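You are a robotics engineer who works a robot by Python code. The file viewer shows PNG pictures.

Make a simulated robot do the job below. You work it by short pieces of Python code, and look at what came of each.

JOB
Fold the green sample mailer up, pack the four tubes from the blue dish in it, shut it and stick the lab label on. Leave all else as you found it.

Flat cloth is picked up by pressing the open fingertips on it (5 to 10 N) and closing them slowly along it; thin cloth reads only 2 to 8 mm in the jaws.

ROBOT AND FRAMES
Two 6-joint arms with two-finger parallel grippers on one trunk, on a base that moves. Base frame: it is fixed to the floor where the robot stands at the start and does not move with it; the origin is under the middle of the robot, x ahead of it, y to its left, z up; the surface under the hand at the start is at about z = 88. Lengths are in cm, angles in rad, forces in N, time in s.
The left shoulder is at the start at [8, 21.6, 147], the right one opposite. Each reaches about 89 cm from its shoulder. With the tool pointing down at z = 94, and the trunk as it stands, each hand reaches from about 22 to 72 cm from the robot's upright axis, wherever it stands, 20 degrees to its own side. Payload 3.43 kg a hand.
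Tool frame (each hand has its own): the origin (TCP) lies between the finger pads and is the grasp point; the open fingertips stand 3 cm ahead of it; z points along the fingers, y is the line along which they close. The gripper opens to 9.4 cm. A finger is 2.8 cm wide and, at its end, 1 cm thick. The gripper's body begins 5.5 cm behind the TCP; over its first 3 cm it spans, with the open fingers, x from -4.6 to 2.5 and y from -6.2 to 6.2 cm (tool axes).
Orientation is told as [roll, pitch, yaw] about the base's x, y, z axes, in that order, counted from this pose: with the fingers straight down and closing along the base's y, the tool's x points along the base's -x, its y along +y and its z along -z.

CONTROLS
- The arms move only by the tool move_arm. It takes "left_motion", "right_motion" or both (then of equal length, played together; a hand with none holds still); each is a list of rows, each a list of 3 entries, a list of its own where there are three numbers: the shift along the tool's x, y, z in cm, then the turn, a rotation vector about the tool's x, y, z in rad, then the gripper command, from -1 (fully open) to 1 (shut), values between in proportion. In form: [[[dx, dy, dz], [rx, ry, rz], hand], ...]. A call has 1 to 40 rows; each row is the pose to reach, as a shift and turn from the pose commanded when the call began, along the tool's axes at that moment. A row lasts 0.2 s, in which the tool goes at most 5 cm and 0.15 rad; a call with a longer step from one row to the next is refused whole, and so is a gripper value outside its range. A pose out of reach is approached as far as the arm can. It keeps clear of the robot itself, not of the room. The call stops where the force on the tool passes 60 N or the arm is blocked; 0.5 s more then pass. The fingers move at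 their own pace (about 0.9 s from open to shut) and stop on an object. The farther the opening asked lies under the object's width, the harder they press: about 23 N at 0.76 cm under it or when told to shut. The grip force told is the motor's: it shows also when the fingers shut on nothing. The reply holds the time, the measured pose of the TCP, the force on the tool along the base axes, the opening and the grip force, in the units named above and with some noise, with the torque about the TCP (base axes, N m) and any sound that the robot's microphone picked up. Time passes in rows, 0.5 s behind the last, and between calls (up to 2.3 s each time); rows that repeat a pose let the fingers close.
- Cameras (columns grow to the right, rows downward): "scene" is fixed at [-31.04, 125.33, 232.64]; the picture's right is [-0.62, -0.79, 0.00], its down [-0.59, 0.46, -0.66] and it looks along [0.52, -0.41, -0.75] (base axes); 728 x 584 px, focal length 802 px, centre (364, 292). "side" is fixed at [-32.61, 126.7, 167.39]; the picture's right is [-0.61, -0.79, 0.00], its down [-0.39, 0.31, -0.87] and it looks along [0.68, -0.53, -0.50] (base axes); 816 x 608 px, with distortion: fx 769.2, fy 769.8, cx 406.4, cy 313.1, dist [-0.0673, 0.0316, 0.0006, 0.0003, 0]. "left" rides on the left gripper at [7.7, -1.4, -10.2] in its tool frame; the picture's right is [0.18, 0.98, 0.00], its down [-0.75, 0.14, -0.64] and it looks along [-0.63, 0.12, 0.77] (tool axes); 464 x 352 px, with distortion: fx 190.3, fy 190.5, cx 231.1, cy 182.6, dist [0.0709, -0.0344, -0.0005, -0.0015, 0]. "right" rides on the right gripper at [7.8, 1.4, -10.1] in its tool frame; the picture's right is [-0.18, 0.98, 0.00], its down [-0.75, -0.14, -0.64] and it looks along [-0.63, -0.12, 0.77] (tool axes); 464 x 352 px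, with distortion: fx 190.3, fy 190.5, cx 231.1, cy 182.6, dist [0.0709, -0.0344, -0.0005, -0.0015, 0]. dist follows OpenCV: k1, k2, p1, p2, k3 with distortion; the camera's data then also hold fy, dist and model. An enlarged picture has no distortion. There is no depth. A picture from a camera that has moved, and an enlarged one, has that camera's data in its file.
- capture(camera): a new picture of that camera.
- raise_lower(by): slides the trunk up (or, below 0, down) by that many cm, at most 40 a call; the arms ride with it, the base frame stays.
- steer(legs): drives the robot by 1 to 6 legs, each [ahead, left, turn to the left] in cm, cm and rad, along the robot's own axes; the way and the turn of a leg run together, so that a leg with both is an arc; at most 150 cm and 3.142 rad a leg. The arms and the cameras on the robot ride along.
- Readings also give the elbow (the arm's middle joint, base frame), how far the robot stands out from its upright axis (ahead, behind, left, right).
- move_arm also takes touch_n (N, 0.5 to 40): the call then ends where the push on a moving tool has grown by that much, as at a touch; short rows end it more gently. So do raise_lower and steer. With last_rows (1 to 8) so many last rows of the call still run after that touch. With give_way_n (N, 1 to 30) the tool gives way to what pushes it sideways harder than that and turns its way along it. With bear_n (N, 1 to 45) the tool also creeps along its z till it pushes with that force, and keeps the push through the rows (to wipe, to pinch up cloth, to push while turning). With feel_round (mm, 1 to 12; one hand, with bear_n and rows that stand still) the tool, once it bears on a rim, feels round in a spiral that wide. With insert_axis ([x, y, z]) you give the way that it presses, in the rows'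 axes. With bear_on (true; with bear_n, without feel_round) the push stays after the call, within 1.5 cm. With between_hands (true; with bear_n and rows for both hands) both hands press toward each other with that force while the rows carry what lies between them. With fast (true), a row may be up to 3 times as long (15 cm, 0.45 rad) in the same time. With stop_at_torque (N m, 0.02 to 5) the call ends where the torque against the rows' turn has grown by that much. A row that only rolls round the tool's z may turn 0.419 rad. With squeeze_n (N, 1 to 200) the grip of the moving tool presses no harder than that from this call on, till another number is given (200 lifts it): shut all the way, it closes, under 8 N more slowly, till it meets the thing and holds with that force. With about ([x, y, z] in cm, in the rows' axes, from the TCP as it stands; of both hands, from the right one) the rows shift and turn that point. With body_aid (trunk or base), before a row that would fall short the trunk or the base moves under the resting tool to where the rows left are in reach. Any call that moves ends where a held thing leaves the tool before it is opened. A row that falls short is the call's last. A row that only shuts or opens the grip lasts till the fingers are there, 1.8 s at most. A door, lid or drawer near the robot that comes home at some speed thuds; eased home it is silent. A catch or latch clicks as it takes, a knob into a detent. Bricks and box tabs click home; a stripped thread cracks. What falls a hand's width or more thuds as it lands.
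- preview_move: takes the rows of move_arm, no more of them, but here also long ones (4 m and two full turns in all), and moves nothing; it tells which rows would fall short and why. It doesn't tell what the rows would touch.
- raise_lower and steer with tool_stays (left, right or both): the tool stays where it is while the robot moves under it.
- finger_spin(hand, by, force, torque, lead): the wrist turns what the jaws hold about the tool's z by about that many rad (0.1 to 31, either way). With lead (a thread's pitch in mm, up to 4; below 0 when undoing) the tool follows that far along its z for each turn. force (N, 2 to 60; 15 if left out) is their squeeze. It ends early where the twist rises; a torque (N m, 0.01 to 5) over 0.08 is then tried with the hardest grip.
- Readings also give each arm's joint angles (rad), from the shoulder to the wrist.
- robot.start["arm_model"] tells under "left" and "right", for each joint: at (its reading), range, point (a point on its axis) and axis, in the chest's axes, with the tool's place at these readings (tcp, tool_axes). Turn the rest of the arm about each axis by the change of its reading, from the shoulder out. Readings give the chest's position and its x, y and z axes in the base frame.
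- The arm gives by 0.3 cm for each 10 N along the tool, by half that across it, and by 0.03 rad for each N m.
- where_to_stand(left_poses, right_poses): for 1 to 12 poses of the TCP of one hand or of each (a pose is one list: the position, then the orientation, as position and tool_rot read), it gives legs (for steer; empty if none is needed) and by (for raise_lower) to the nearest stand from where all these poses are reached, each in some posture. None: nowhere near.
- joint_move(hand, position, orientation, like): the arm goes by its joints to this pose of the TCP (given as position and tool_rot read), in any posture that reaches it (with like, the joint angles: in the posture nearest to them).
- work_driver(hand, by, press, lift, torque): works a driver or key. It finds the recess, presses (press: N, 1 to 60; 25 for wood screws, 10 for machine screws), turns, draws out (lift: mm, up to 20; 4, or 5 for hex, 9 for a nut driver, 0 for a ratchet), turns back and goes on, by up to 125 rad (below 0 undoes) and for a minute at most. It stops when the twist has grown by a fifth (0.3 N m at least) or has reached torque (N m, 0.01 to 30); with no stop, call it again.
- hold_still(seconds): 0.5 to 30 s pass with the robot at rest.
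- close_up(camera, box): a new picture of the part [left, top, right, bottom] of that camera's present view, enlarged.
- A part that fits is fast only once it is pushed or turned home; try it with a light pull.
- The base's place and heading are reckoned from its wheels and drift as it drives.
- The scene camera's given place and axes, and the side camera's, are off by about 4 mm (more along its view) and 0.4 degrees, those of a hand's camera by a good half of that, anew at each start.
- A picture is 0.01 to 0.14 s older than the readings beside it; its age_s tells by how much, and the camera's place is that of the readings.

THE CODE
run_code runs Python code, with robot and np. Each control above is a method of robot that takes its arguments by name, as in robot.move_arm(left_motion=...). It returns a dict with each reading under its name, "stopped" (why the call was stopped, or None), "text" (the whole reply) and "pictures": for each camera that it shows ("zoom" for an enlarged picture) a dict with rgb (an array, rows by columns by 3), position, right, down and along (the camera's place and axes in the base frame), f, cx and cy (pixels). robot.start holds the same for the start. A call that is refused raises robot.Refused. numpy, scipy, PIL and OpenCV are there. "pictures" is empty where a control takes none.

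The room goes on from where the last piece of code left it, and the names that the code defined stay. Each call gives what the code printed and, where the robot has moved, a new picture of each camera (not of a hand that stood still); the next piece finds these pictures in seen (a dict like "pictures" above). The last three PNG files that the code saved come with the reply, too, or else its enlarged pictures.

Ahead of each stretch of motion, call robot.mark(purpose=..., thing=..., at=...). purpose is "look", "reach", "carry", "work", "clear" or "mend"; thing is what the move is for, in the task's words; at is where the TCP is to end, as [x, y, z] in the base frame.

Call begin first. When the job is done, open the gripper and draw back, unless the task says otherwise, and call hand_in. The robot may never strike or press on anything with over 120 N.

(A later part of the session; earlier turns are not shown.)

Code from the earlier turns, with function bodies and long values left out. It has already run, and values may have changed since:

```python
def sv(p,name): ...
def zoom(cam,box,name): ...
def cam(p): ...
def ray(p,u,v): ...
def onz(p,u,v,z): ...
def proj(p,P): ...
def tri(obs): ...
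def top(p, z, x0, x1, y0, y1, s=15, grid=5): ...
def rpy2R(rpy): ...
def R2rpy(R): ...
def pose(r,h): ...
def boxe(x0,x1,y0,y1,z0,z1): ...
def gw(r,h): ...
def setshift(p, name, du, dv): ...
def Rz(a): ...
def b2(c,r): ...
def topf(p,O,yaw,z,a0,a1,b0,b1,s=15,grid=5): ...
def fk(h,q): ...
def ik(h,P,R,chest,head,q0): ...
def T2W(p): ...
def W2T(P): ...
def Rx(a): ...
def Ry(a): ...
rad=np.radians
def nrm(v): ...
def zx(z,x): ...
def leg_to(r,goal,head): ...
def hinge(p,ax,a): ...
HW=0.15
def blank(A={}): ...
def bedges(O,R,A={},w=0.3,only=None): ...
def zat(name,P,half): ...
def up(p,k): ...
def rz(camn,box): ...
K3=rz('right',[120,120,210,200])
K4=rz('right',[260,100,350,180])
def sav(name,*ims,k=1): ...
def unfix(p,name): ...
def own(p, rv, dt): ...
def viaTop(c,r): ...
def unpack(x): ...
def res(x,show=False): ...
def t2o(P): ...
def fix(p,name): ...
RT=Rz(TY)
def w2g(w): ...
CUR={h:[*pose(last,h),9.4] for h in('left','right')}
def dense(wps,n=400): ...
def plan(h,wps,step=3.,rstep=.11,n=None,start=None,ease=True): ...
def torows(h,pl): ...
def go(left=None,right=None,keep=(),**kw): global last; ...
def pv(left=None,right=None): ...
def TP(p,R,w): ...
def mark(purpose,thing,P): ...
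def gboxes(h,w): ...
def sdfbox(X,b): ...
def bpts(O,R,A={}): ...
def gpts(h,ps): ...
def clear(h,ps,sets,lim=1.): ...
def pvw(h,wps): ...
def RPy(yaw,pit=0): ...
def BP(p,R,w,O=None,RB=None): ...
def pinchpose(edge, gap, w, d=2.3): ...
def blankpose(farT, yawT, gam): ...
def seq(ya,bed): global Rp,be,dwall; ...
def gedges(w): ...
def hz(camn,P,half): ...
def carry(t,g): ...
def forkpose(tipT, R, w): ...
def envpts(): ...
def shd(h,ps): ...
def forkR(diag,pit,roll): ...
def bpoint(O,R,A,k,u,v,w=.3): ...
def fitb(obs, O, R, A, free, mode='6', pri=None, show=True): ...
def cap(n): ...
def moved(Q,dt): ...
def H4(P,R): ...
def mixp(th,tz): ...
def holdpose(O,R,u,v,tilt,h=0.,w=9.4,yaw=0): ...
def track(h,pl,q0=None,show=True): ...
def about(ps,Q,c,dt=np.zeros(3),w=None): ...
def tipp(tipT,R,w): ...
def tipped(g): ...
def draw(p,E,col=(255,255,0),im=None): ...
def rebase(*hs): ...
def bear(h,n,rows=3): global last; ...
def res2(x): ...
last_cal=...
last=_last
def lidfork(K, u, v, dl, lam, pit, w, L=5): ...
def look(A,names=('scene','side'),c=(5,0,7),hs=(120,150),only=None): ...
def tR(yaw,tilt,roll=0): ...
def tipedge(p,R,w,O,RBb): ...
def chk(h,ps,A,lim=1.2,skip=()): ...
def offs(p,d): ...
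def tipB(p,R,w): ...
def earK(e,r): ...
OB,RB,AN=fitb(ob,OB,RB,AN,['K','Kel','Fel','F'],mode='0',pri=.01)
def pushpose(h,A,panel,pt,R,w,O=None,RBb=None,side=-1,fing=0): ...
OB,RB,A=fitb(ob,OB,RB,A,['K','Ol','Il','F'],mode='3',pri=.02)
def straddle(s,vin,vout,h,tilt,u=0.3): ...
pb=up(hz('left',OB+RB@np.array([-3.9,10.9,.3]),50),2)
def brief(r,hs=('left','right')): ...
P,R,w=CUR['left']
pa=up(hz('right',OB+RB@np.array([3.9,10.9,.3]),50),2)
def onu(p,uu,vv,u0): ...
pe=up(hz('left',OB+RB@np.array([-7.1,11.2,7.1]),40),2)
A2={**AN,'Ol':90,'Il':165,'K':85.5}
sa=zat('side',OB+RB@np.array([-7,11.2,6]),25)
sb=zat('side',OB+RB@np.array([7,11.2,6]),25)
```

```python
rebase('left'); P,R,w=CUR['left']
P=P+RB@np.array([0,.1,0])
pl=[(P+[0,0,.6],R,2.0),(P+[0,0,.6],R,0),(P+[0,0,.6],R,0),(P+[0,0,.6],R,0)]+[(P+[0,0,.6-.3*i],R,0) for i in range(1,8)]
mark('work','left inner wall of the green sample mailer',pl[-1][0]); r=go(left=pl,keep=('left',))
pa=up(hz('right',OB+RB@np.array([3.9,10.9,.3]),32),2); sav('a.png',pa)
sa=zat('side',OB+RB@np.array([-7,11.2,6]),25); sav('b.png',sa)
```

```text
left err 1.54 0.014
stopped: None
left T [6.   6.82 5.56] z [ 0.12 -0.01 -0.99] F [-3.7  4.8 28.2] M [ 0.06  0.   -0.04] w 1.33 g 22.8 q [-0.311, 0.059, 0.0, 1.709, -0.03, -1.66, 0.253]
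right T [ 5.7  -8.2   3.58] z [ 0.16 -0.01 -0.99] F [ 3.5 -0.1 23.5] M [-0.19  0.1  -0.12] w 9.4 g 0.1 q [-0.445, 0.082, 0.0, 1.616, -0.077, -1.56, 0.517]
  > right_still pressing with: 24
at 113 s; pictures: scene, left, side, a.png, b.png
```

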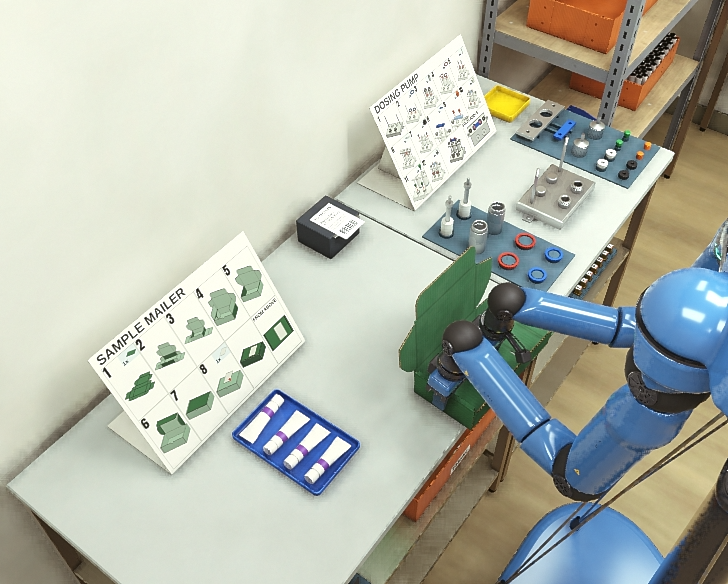

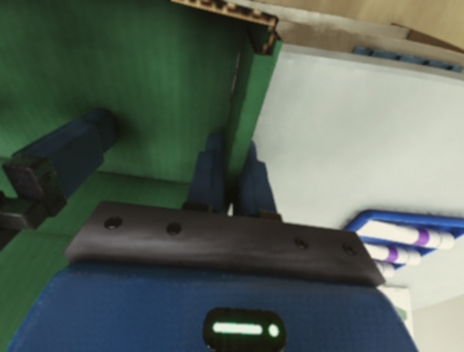

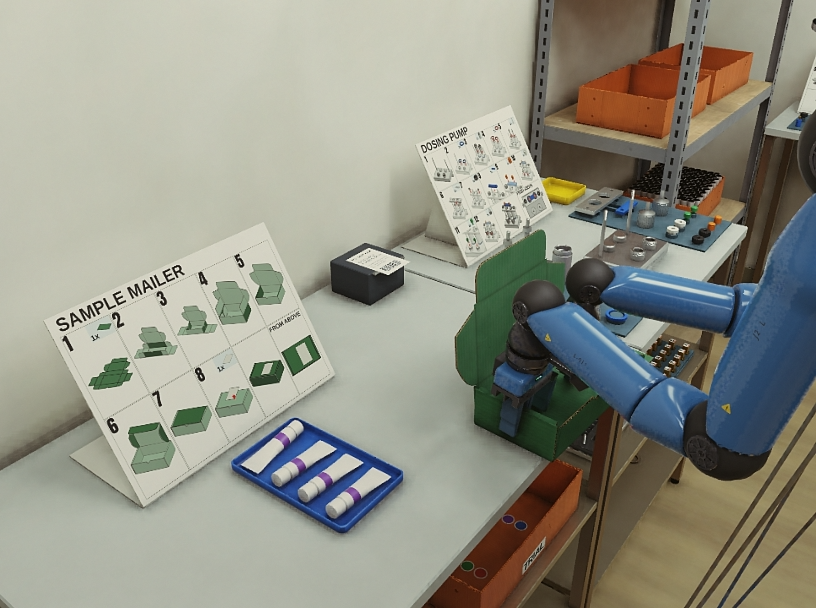

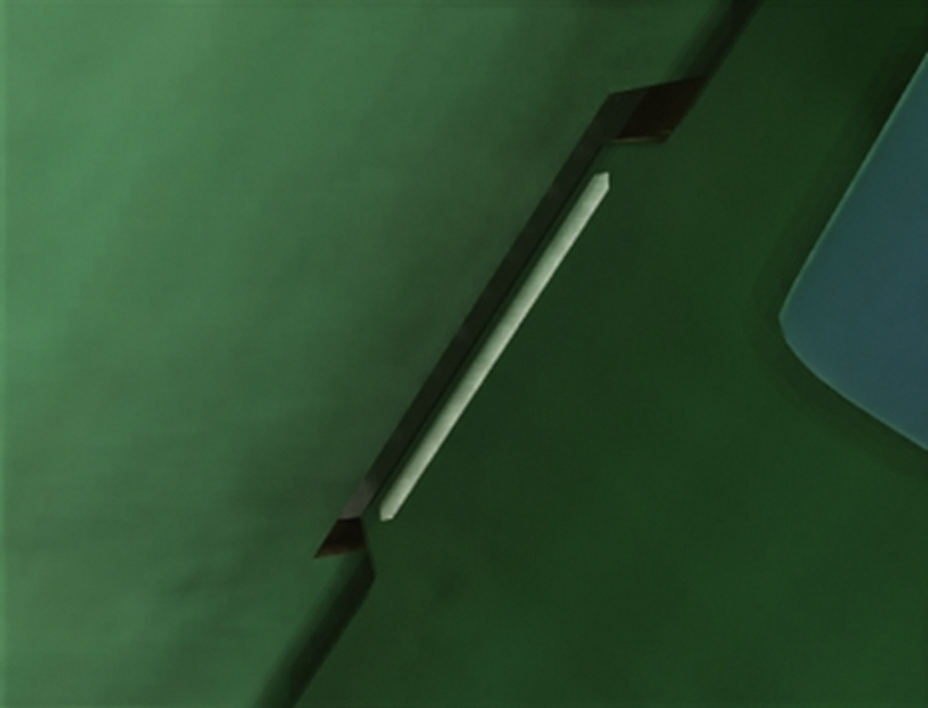

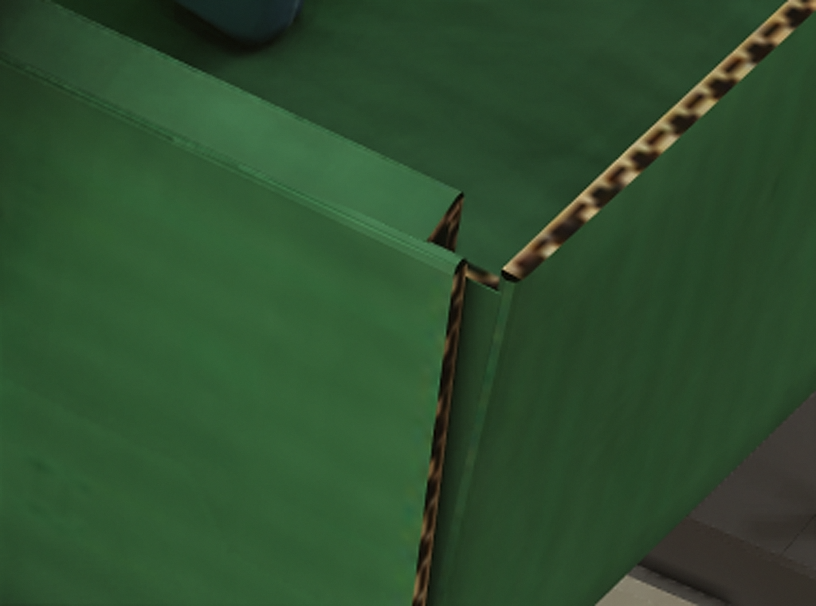

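```python
P,R,w=CUR['left']
for q,u0 in[((459,262),-7.5),((429,241),-7.12),((461,195),-7.12),((510,277),-7.9),((421,603),-7.5)]: print(q,onu(sa,*q,u0))
def onw(p,uu,vv,w0):
    C,d=ray(p,uu,vv); C=RB.T@(C-OB); d=RB.T@d; return (C+d*(w0-C[2])/d[2]).round(2)
s_a=onw(pa,610,93,.3); s_b=onw(pa,315,557,.3); print('slot inner edge',s_a,s_b,'outer corner',onw(pa,706,78,.3))
def onv(p,uu,vv,v0):
    C,d=ray(p,uu,vv); C=RB.T@(C-OB); d=RB.T@d; return (C+d*(v0-C[1])/d[1]).round(2)
for dv in(0,.07,.15,.25): print(dv,'tab tip',onv(pa,606,143,s_a[1]+dv),onv(pa,366,520,s_a[1]+dv),'edge',onv(pa,668,140,s_a[1]+dv),onv(pa,376,575,s_a[1]+dv))
pe=up(hz('left',OB+RB@np.array([-7.1,11.2,7.1]),40),2); sav('a.png',pe)
sc=zat('scene',OB+RB@np.array([-7,11.2,6]),22); sav('b.png',sc)
pf=up(hz('left',OB+RB@np.array([-4,10.9,.3]),30),2); sav('c.png',pf)
```

```text
(459, 262) [-7.5  11.3   6.94]
(429, 241) [-7.12 11.25  6.98]
(461, 195) [-7.12 10.68  7.21]
(510, 277) [-7.9  10.95  6.74]
(421, 603) [-7.5  11.22  2.51]
slot inner edge [ 2.2  10.77  0.3 ] [ 5.29 10.79  0.3 ] outer corner [ 2.21 11.21  0.3 ]
0 tab tip [ 2.4  10.77  0.44] [ 4.86 10.77  0.46] edge [ 2.2  10.77  0.72] [ 5.07 10.77  0.71]
0.07 tab tip [ 2.46 10.84  0.37] [ 4.93 10.84  0.4 ] edge [ 2.26 10.84  0.65] [ 5.14 10.84  0.64]
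0.15 tab tip [ 2.52 10.92  0.3 ] [ 5.02 10.92  0.32] edge [ 2.32 10.92  0.58] [ 5.22 10.92  0.57]
0.25 tab tip [ 2.61 11.02  0.2 ] [ 5.12 11.02  0.23] edge [ 2.41 11.02  0.49] [ 5.32 11.02  0.48]
at 113 s; pictures: a.png, b.png, c.png
```

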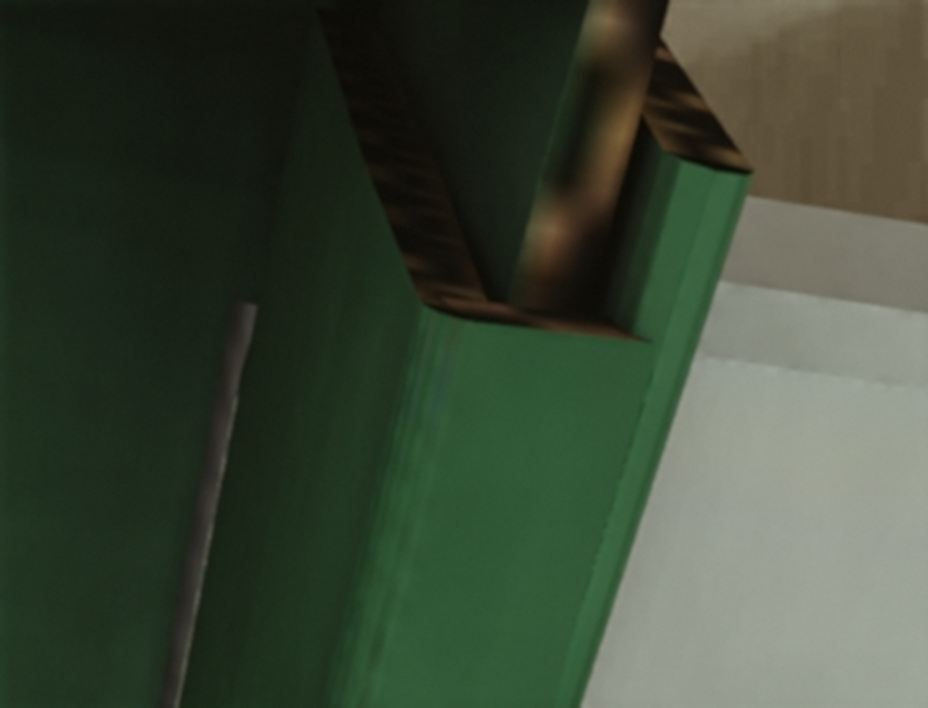

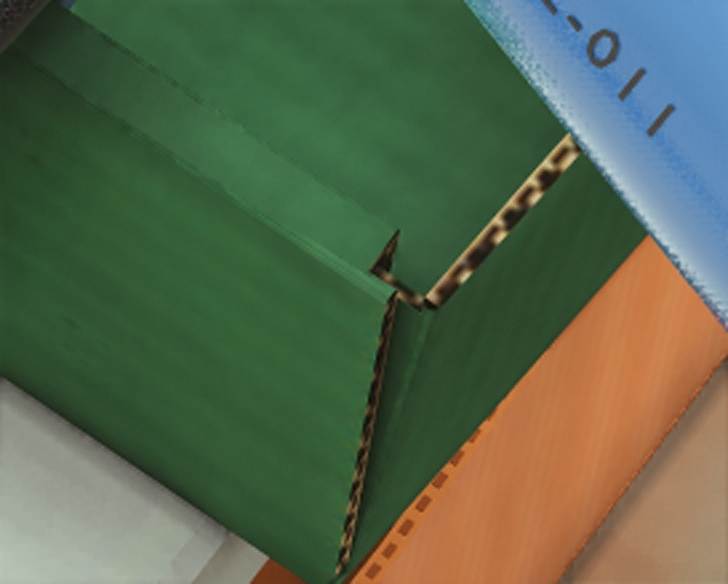

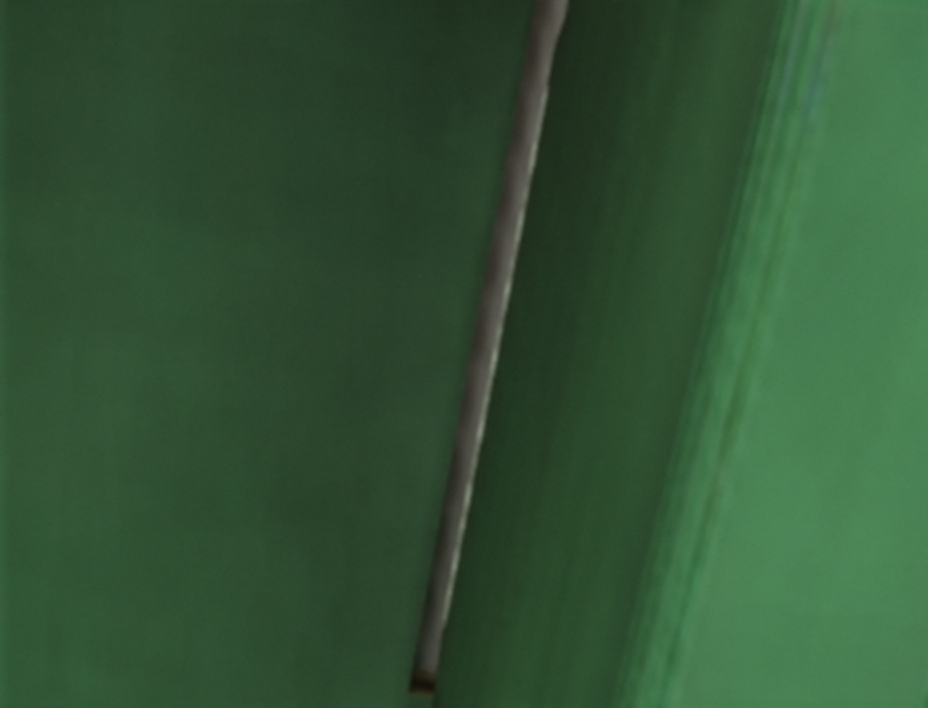

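```python
Pc,Rc=pose(last_cal,'right')
def tl(p,uu,vv,ax,val):
    C,d=ray(fix(p,'right'),uu/1.5,vv/1.5); C=Rc.T@(C-Pc); d=Rc.T@d; return (C+d*(val-C[ax])/d[ax]).round(2)
print('near lip',[tl(K3,*q,0,1.33) for q in[(290,272),(305,275),(319,292),(300,350),(245,490)]])
print('far lip',[tl(K3,*q,0,-1.1) for q in[(372,436),(390,438),(400,452),(378,528)]])
print('near lip L',[tl(K4,q[0]-696,q[1],0,1.33) for q in[(1030,247),(1012,252),(1005,270),(1060,400)]])
print('step',[tl(K3,*q,0,1.3) for q in[(205,283),(141,305),(290,155)]],[tl(K4,q[0]-696,q[1],0,1.3) for q in[(1140,224),(1208,228)]])
Pl,Rl=pose(last,'left'); print('left tip in box',(RB.T@(Pl+Rl[:,2]*3-OB)).round(2))
sav('a.png',up(hz('right',Pl+Rl[:,2]*1,70),2))
```

```text
near lip [array([ 1.33, -4.6 ,  0.28]), array([ 1.33, -4.41,  0.17]), array([ 1.33, -4.17, -0.18]), array([ 1.33, -4.08, -1.12]), array([ 1.33, -3.98, -2.95])]
far lip [array([-1.1 , -4.82,  0.62]), array([-1.1 , -4.59,  0.53]), array([-1.1 , -4.41,  0.26]), array([-1.1 , -4.37, -0.92])]
near lip L [array([1.33, 4.63, 0.28]), array([1.33, 4.47, 0.24]), array([ 1.33,  4.33, -0.05]), array([ 1.33,  4.2 , -2.07])]
step [array([ 1.3 , -5.55,  0.38]), array([ 1.3 , -6.15,  0.16]), array([ 1.3 , -5.45,  2.96])] [array([1.3 , 5.64, 0.42]), array([1.3 , 6.13, 0.16])]
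left tip in box [ 0.38 11.32  2.58]
at 113 s; pictures: a.png
```

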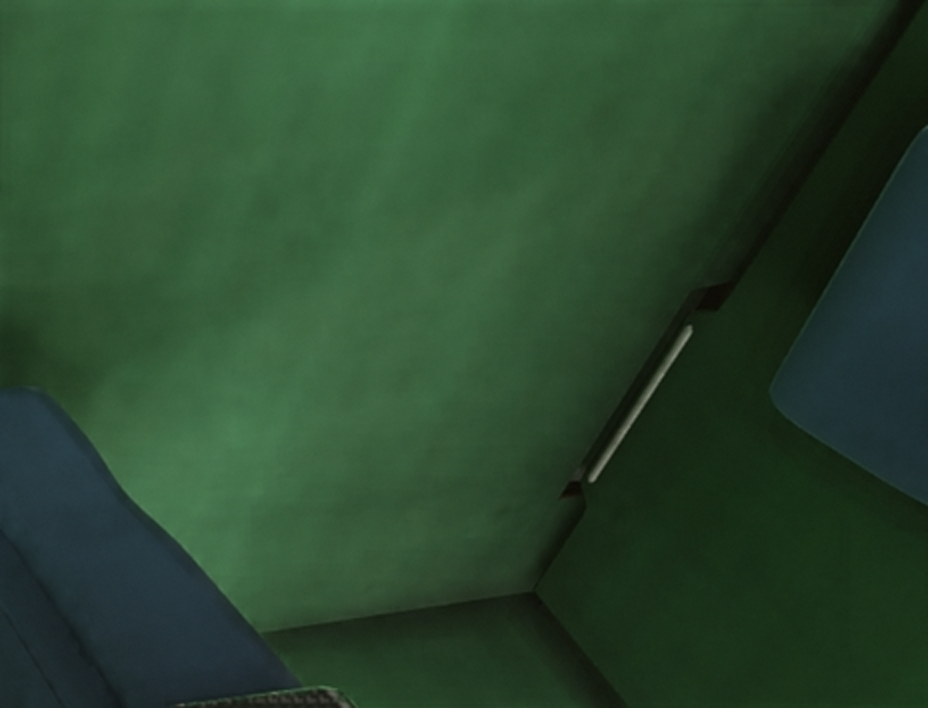

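```python
import inspect
p=cap('right'); sav('a.png',p['rgb'])
z=zat('scene',OB+RB@np.array([0,6,5.]),90); sav('b.png',z['rgb'])
z=zat('side',OB+RB@np.array([0,6,5.]),110); sav('c.png',z['rgb'])
```

```text
at 113 s; pictures: a.png, b.png, c.png
```

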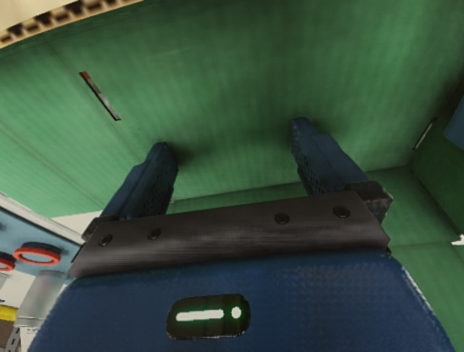

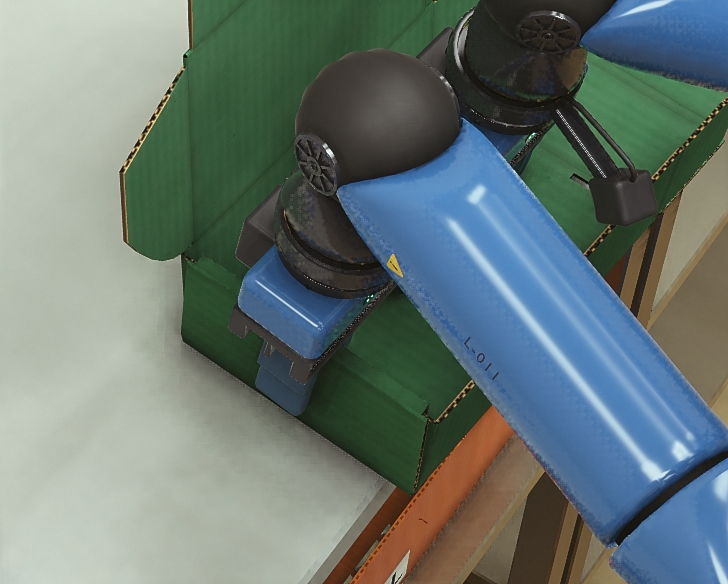

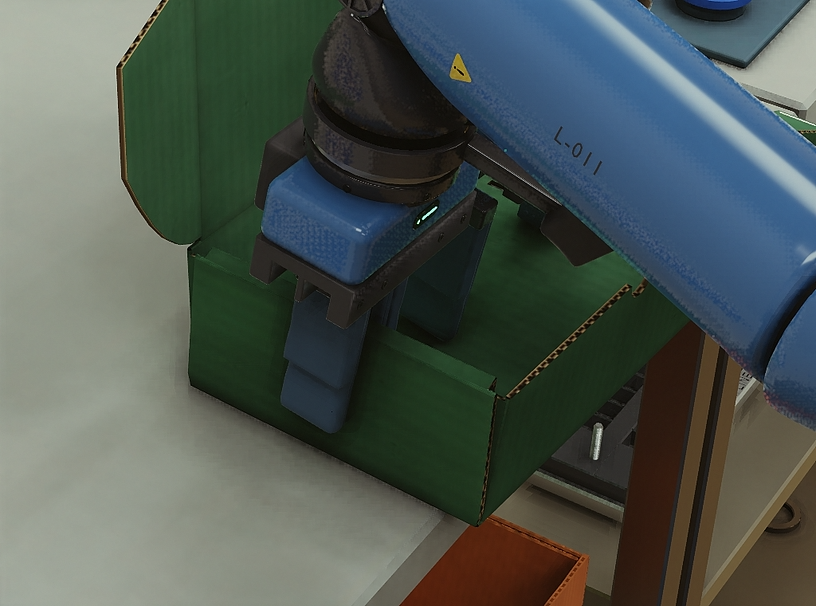

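```python
def palm(s,u,vc,h,tilt,w):
    R=tR(0,tilt); return (OB+RB@(np.array([u,s*vc,h])-R@np.array([1.35,0,3])),RB@R,w)
rebase('left')
A=dict(AN); A.update(K=85.5,F=87,Ol=90,Il=180)
wp=[palm(1,-.4,11.32,2.4,10,1.8),palm(1,2.2,11.32,2.1,24,1.8),palm(1,3.5,11.32,1.75,34,1.8)]
for p in wp+[palm(1,3.5,11.32,.9,34,1.3)]: print(chk('left',p,A,1.),round(shd('left',p),1))
pl=plan('left',wp,step=2.)
pv(left=pl)
```

```text
['Kel/tipP:0.7', 'Fel/finP:0.7', 'Ol/finP:0.5', 'Sl/finM:0.4', 'Il/tipM:0.4'] 49.5
['Kel/tipP:0.7', 'Ol/finP:0.5', 'Sl/finM:0.4', 'Il/finM:0.4'] 48.6
['Kel/finP:0.7', 'Ol/finP:0.5', 'Sl/finM:0.4', 'Il/finM:0.4'] 48.6
['base/tipM:0.6', 'F/cam:0.8', 'Kel/finP:0.5', 'Fel/body:0.8', 'Ol/body:0.0', 'Sl/body:0.0', 'Il/body:0.0', 'table:0.9'] 49.3
6 rows: every row is in reach
at 113 s; pictures: scene, side
```

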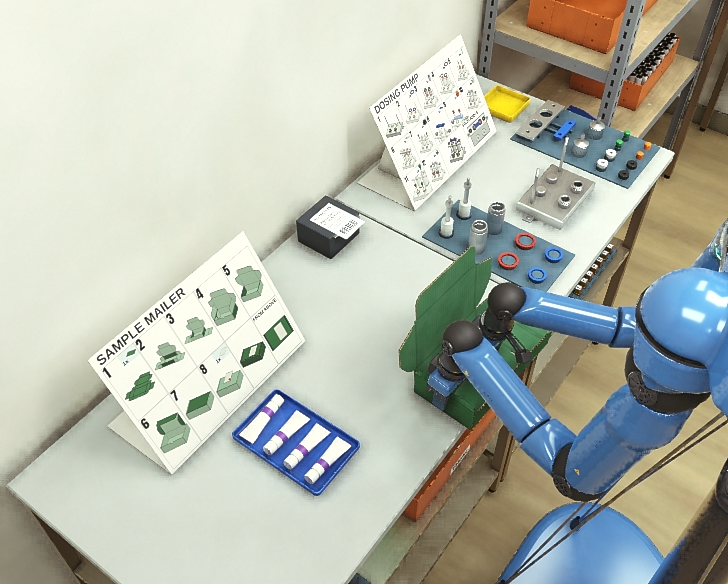

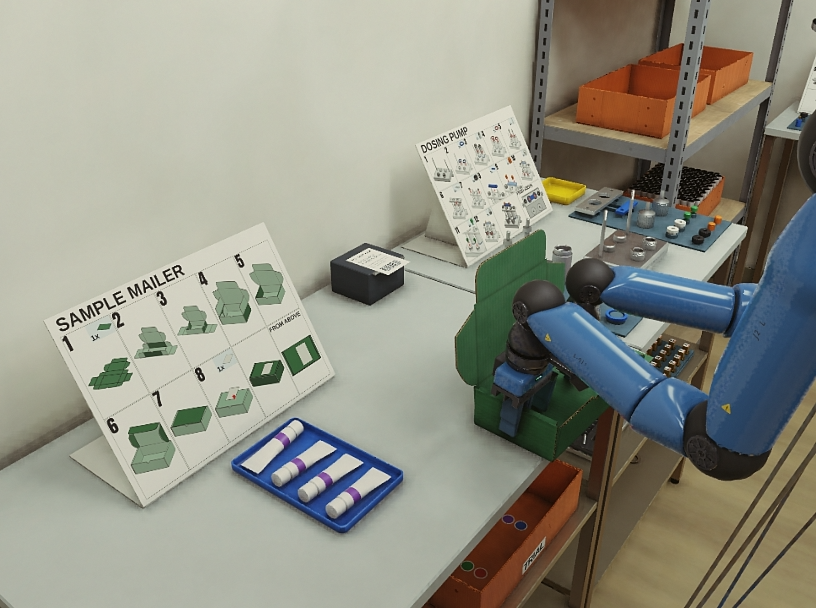

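```python
endp=palm(1,3.5,11.32,.9,34,0)
mark('work','left side wall of the mailer (tabs into slots)',endp[0])
pl=plan('left',wp,step=2.)+[palm(1,3.5,11.32,1.6,34,0)]
r=go(left=pl,squeeze_n=8)
def tipinfo(h,r=None):
    P,R=pose(r or last,h); return (RB.T@(P+R@np.array([1.35,0,3])-OB)).round(2)
print(tipinfo('left'))
sav('a.png',up(hz('right',OB+RB@np.array([3.9,10.9,.3]),32),2))
z=zat('side',OB+RB@np.array([0,10,5.]),90); sav('c.png',z['rgb'])
```

```text
left err 0.86 0.02
stopped: None
left T [8.77 6.59 3.99] z [ 0.54 -0.04 -0.84] F [ 1.5 -0.4 11. ] M [-0.09  0.69 -0.05] w 1.69 g 6.5 q [-0.361, -0.101, 0.0, 1.742, -0.185, -1.098, 0.351]
right T [ 5.72 -8.21  3.57] z [ 0.15 -0.01 -0.99] F [ 0.   1.6 25. ] M [-0.14  0.21 -0.16] w 9.4 g 0.2 q [-0.445, 0.082, 0.0, 1.618, -0.075, -1.567, 0.517]
  > right_still pressing with: 24
[ 3.31 11.28  0.74]
at 116 s; pictures: scene, left, side, a.png, c.png
```

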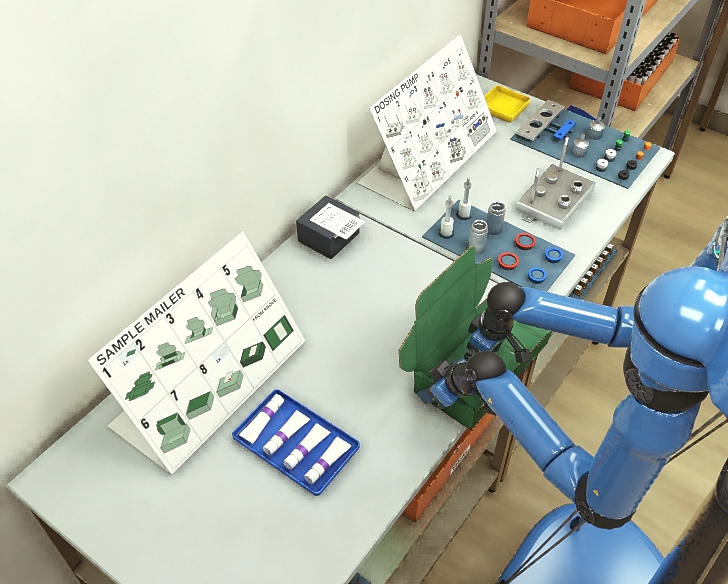

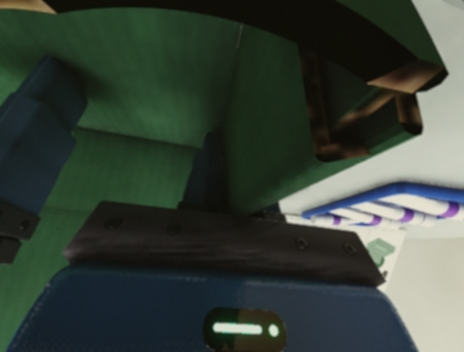

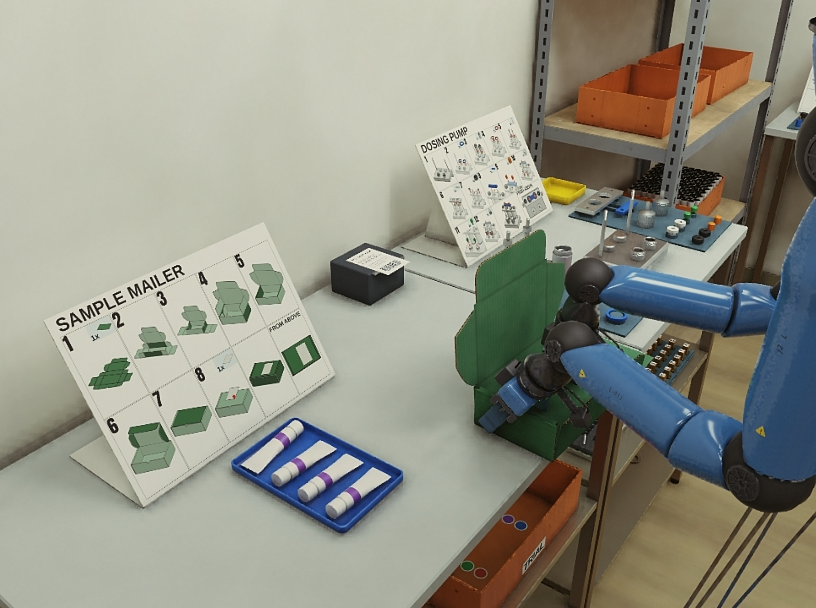

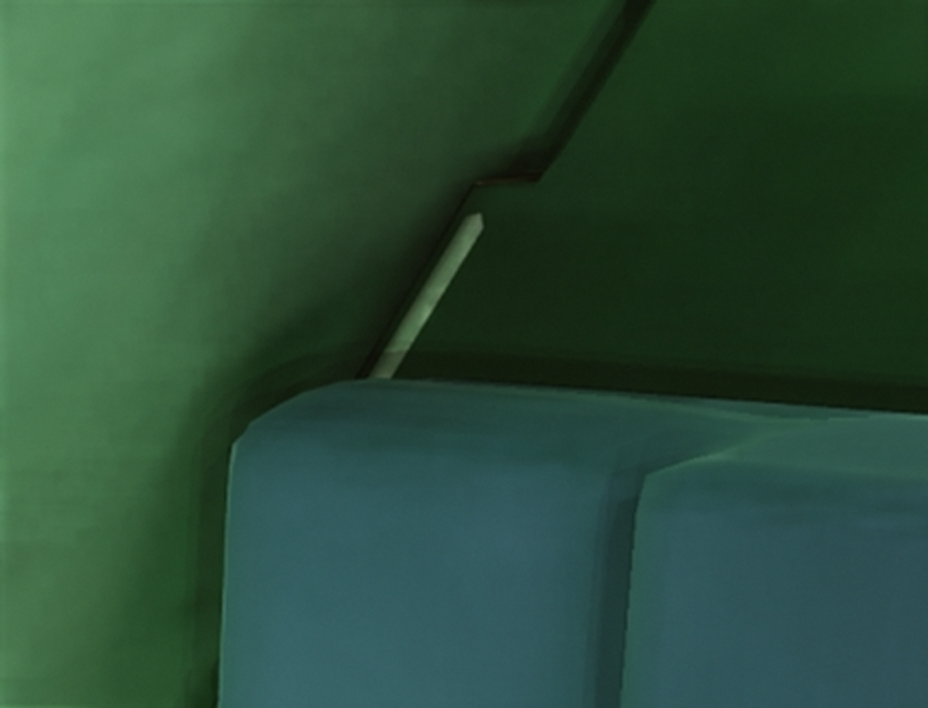

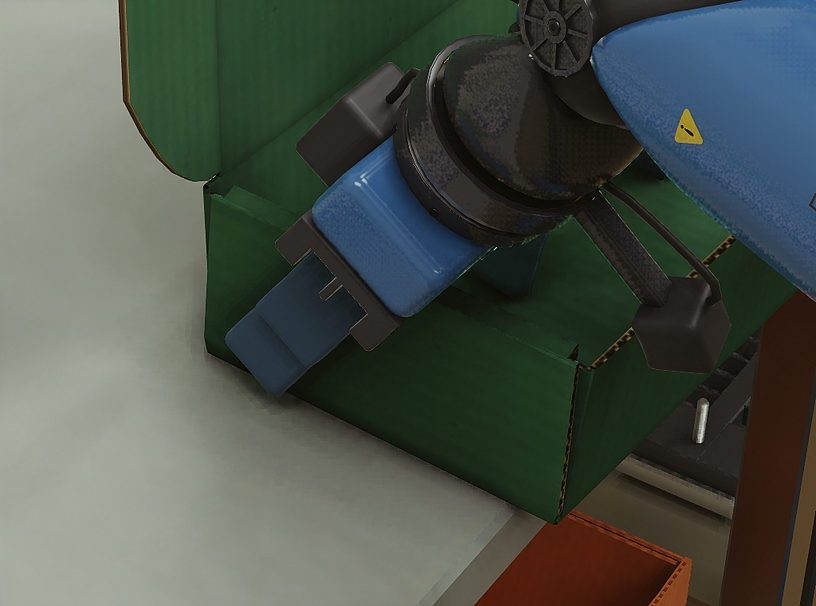

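```python
rebase('left')
p0=tuple(CUR['left']); c=p0[0]+p0[1]@np.array([2.5,0,-5.5])
Q=RB@Ry(-rad(3.5))@RB.T
p1=about(p0,Q,c,np.array([0,0,-1.6]),0)
print(chk('left',about(p0,Q,c,np.array([0,0,-.25]),1.4),A,1.))
r=go(left=plan('left',[p1],n=4),squeeze_n=12,touch_n=30)
print(tipinfo('left'), (RB.T@(pose(r,'left')[0]+pose(r,'left')[1]@np.array([2.5,0,-5.5])-OB)).round(2))
sav('a.png',up(hz('right',OB+RB@np.array([3.9,10.9,.3]),32),2))
z=hz('left',OB+RB@np.array([-4,10.9,3.5]),120); sav('c.png',up(z,2))
```

```text
['base/tipM:0.6', 'F/cam:0.4', 'Kel/tipP:0.5', 'Fel/body:0.5', 'Ol/body:-0.2', 'Sl/body:-0.2', 'Il/body:-0.2', 'table:0.8']
left err 1.42 0.044
stopped: stopped in row 4 (left hand): the force on the tool changed by as much as was asked; the commanded pose now lies on the row's line, as far along as the tool got
left T [9.18 6.58 4.11] z [ 0.56 -0.04 -0.83] F [-2.7  2.6  6.2] M [ 0.06  0.6  -0.01] w 1.4 g 7.1 q [-0.358, -0.105, 0.0, 1.744, -0.187, -1.079, 0.354]
right T [ 5.73 -8.21  3.57] z [ 0.16 -0.02 -0.99] F [ 1.5 -0.5 23.5] M [-0.15  0.14 -0.2 ] w 9.4 g 0.1 q [-0.445, 0.082, 0.0, 1.62, -0.075, -1.567, 0.517]
  > right_still pressing with: 24
  > stopped in row 4 (left hand): the force on the tool changed by as much as was asked; the commanded pose now lies on the row's line, as far along as the tool got
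[ 3.76 11.29  0.87] [-1.93 11.28  7.28]
at 117 s; pictures: scene, side, a.png, c.png
```

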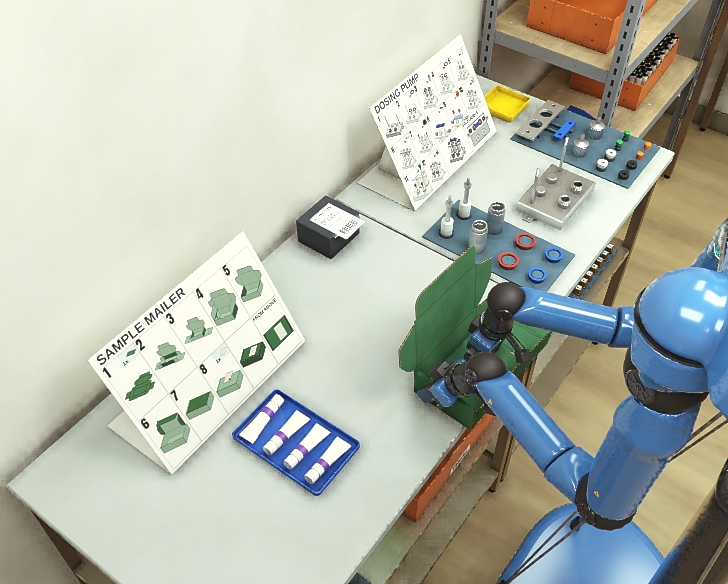

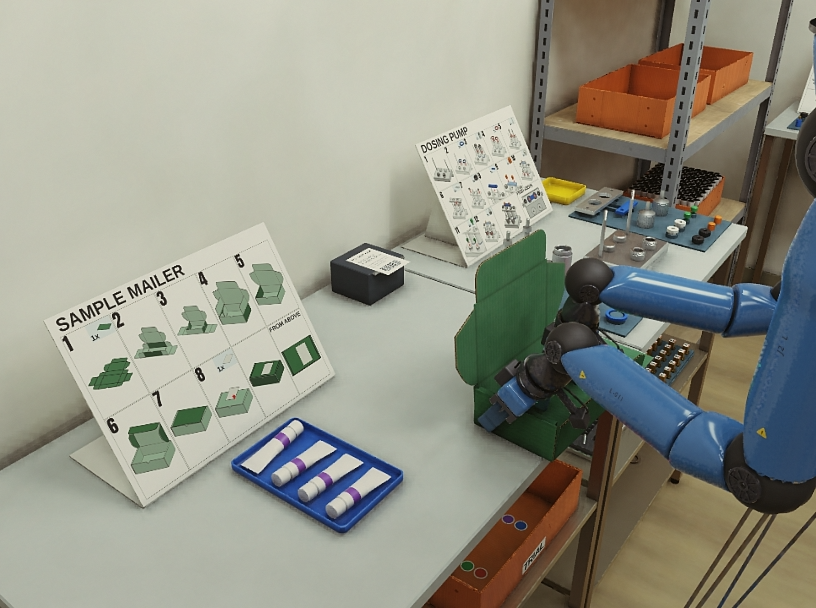

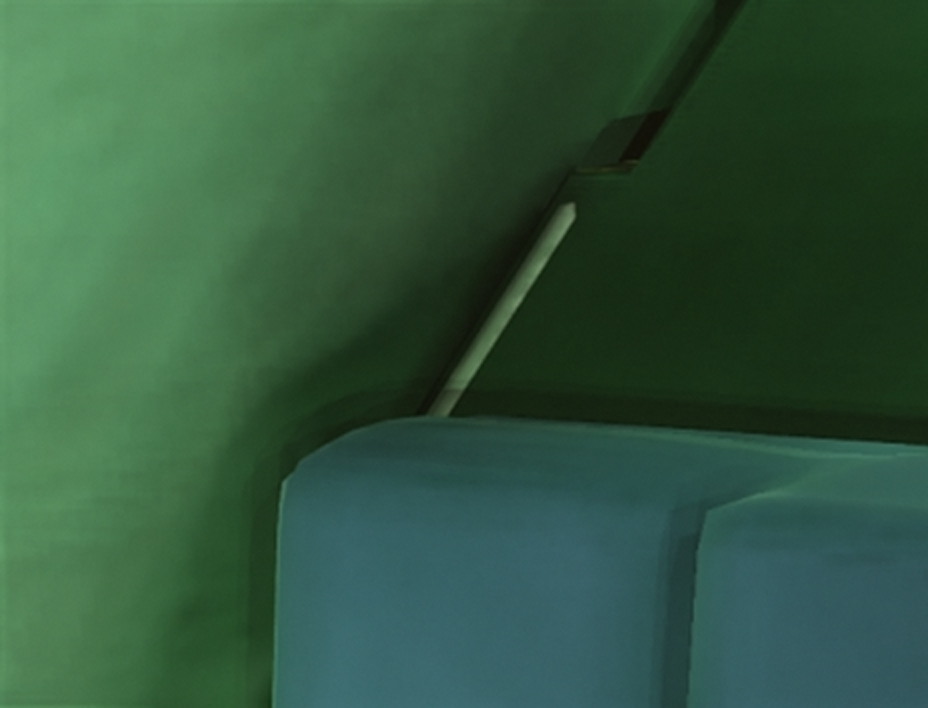

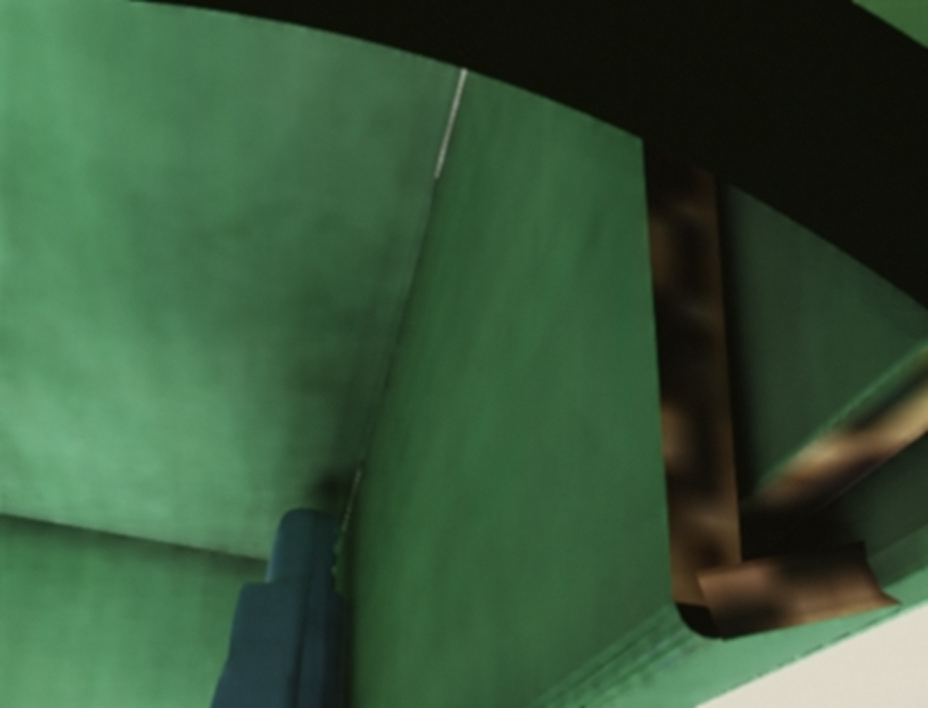

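```python
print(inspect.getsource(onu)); print(HW)
zl=up(z,2)
print('cam',(RB.T@(np.array(zl['position'])-OB)).round(2))
for nm,px in dict(in_top_inner=(672,600),in_low_inner=(645,140),in_low_outer=(715,175),in_top_outer=(740,565),S_under_in=(700,575),S_under_out=(865,545),S_top_in=(720,640),S_top_out=(900,600)).items():
    print(nm,np.round(onu(zl,px,-7.12),2))
zr=up(hz('right',OB+RB@np.array([4.4,10.9,.3]),16),2); sav('a.png',zr)
print('camr',(RB.T@(np.array(zr['position'])-OB)).round(2))
sav('b.png',up(cap('left'),2))
sav('c.png',zat('side',OB+RB@np.array([-6,11,6.]),68))
```

```text
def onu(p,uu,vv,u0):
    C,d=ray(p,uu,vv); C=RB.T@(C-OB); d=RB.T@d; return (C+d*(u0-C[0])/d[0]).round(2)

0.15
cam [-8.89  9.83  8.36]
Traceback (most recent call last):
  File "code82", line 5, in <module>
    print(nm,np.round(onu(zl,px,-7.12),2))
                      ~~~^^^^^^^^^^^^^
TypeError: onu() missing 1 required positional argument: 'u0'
at 117 s; pictures: none, as the robot has not moved
```

```python
for nm,px in dict(in_top_inner=(672,600),in_low_inner=(645,140),in_low_outer=(715,175),in_top_outer=(740,565),S_under_in=(700,575),S_under_out=(865,545),S_top_in=(720,640),S_top_out=(900,600)).items():
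    print(nm,np.round(onu(zl,*px,-7.12),2))
zr=up(hz('right',OB+RB@np.array([4.4,10.9,.3]),16),2); sav('a.png',zr)
print('camr',(RB.T@(np.array(zr['position'])-OB)).round(2))
sav('b.png',up(cap('left'),2))
sav('c.png',zat('side',OB+RB@np.array([-6,11,6.]),68))
```

```text
in_top_inner [-7.12 10.87  7.39]
in_low_inner [-7.12 10.78  5.69]
in_low_outer [-7.12 11.04  5.77]
in_top_outer [-7.12 11.08  7.25]
S_under_in [-7.12 10.95  7.3 ]
S_under_out [-7.12 11.49  7.1 ]
S_top_in [-7.12 11.01  7.49]
S_top_out [-7.12 11.59  7.26]
camr [-8.08 -2.1  12.49]
at 117 s; pictures: a.png, b.png, c.png
```

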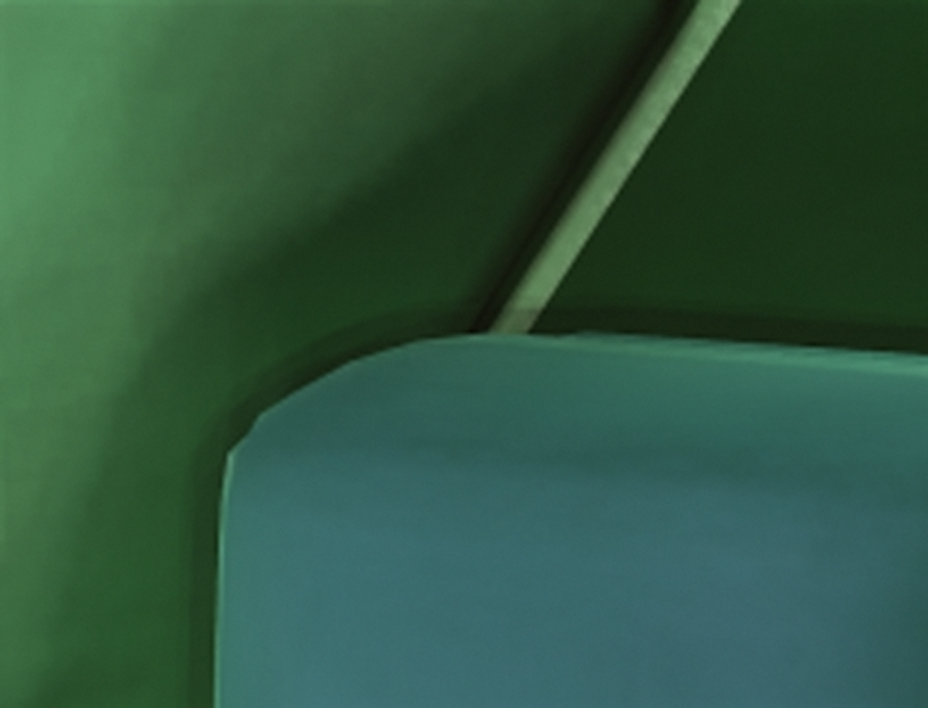

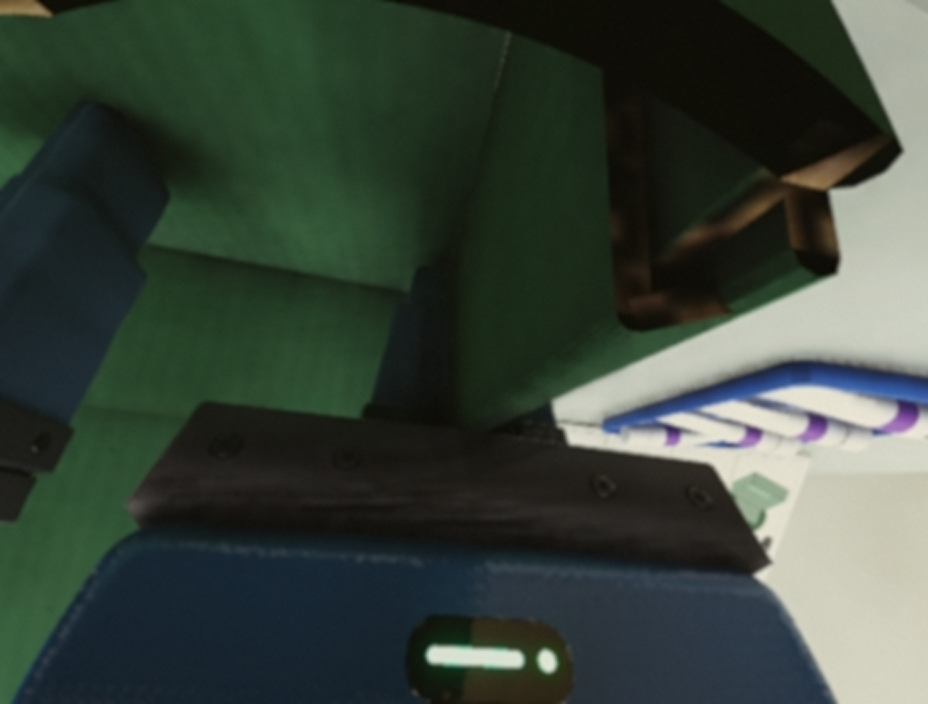

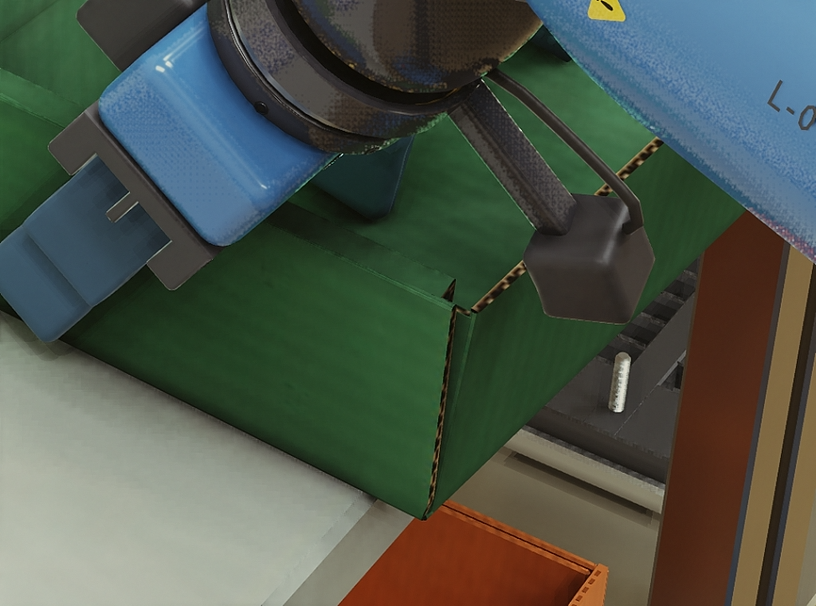

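```python
zs=up(hz('right',OB+RB@np.array([-3.9,-10.9,.3]),39),2); sav('a.png',zs)
print([ (k,np.round(onw(zs,*px,.3),2)) for k,px in dict(c=(464,352)).items()])
sav('b.png',zat('scene',OB+RB@np.array([-2,-24,.3]),61))
zt=up(hz('left',OB+RB@np.array([-3.2,10.9,.3]),39),2); sav('c.png',zt)
```

```text
[('c', array([ -3.97, -10.87,   0.3 ]))]
at 117 s; pictures: a.png, b.png, c.png
```

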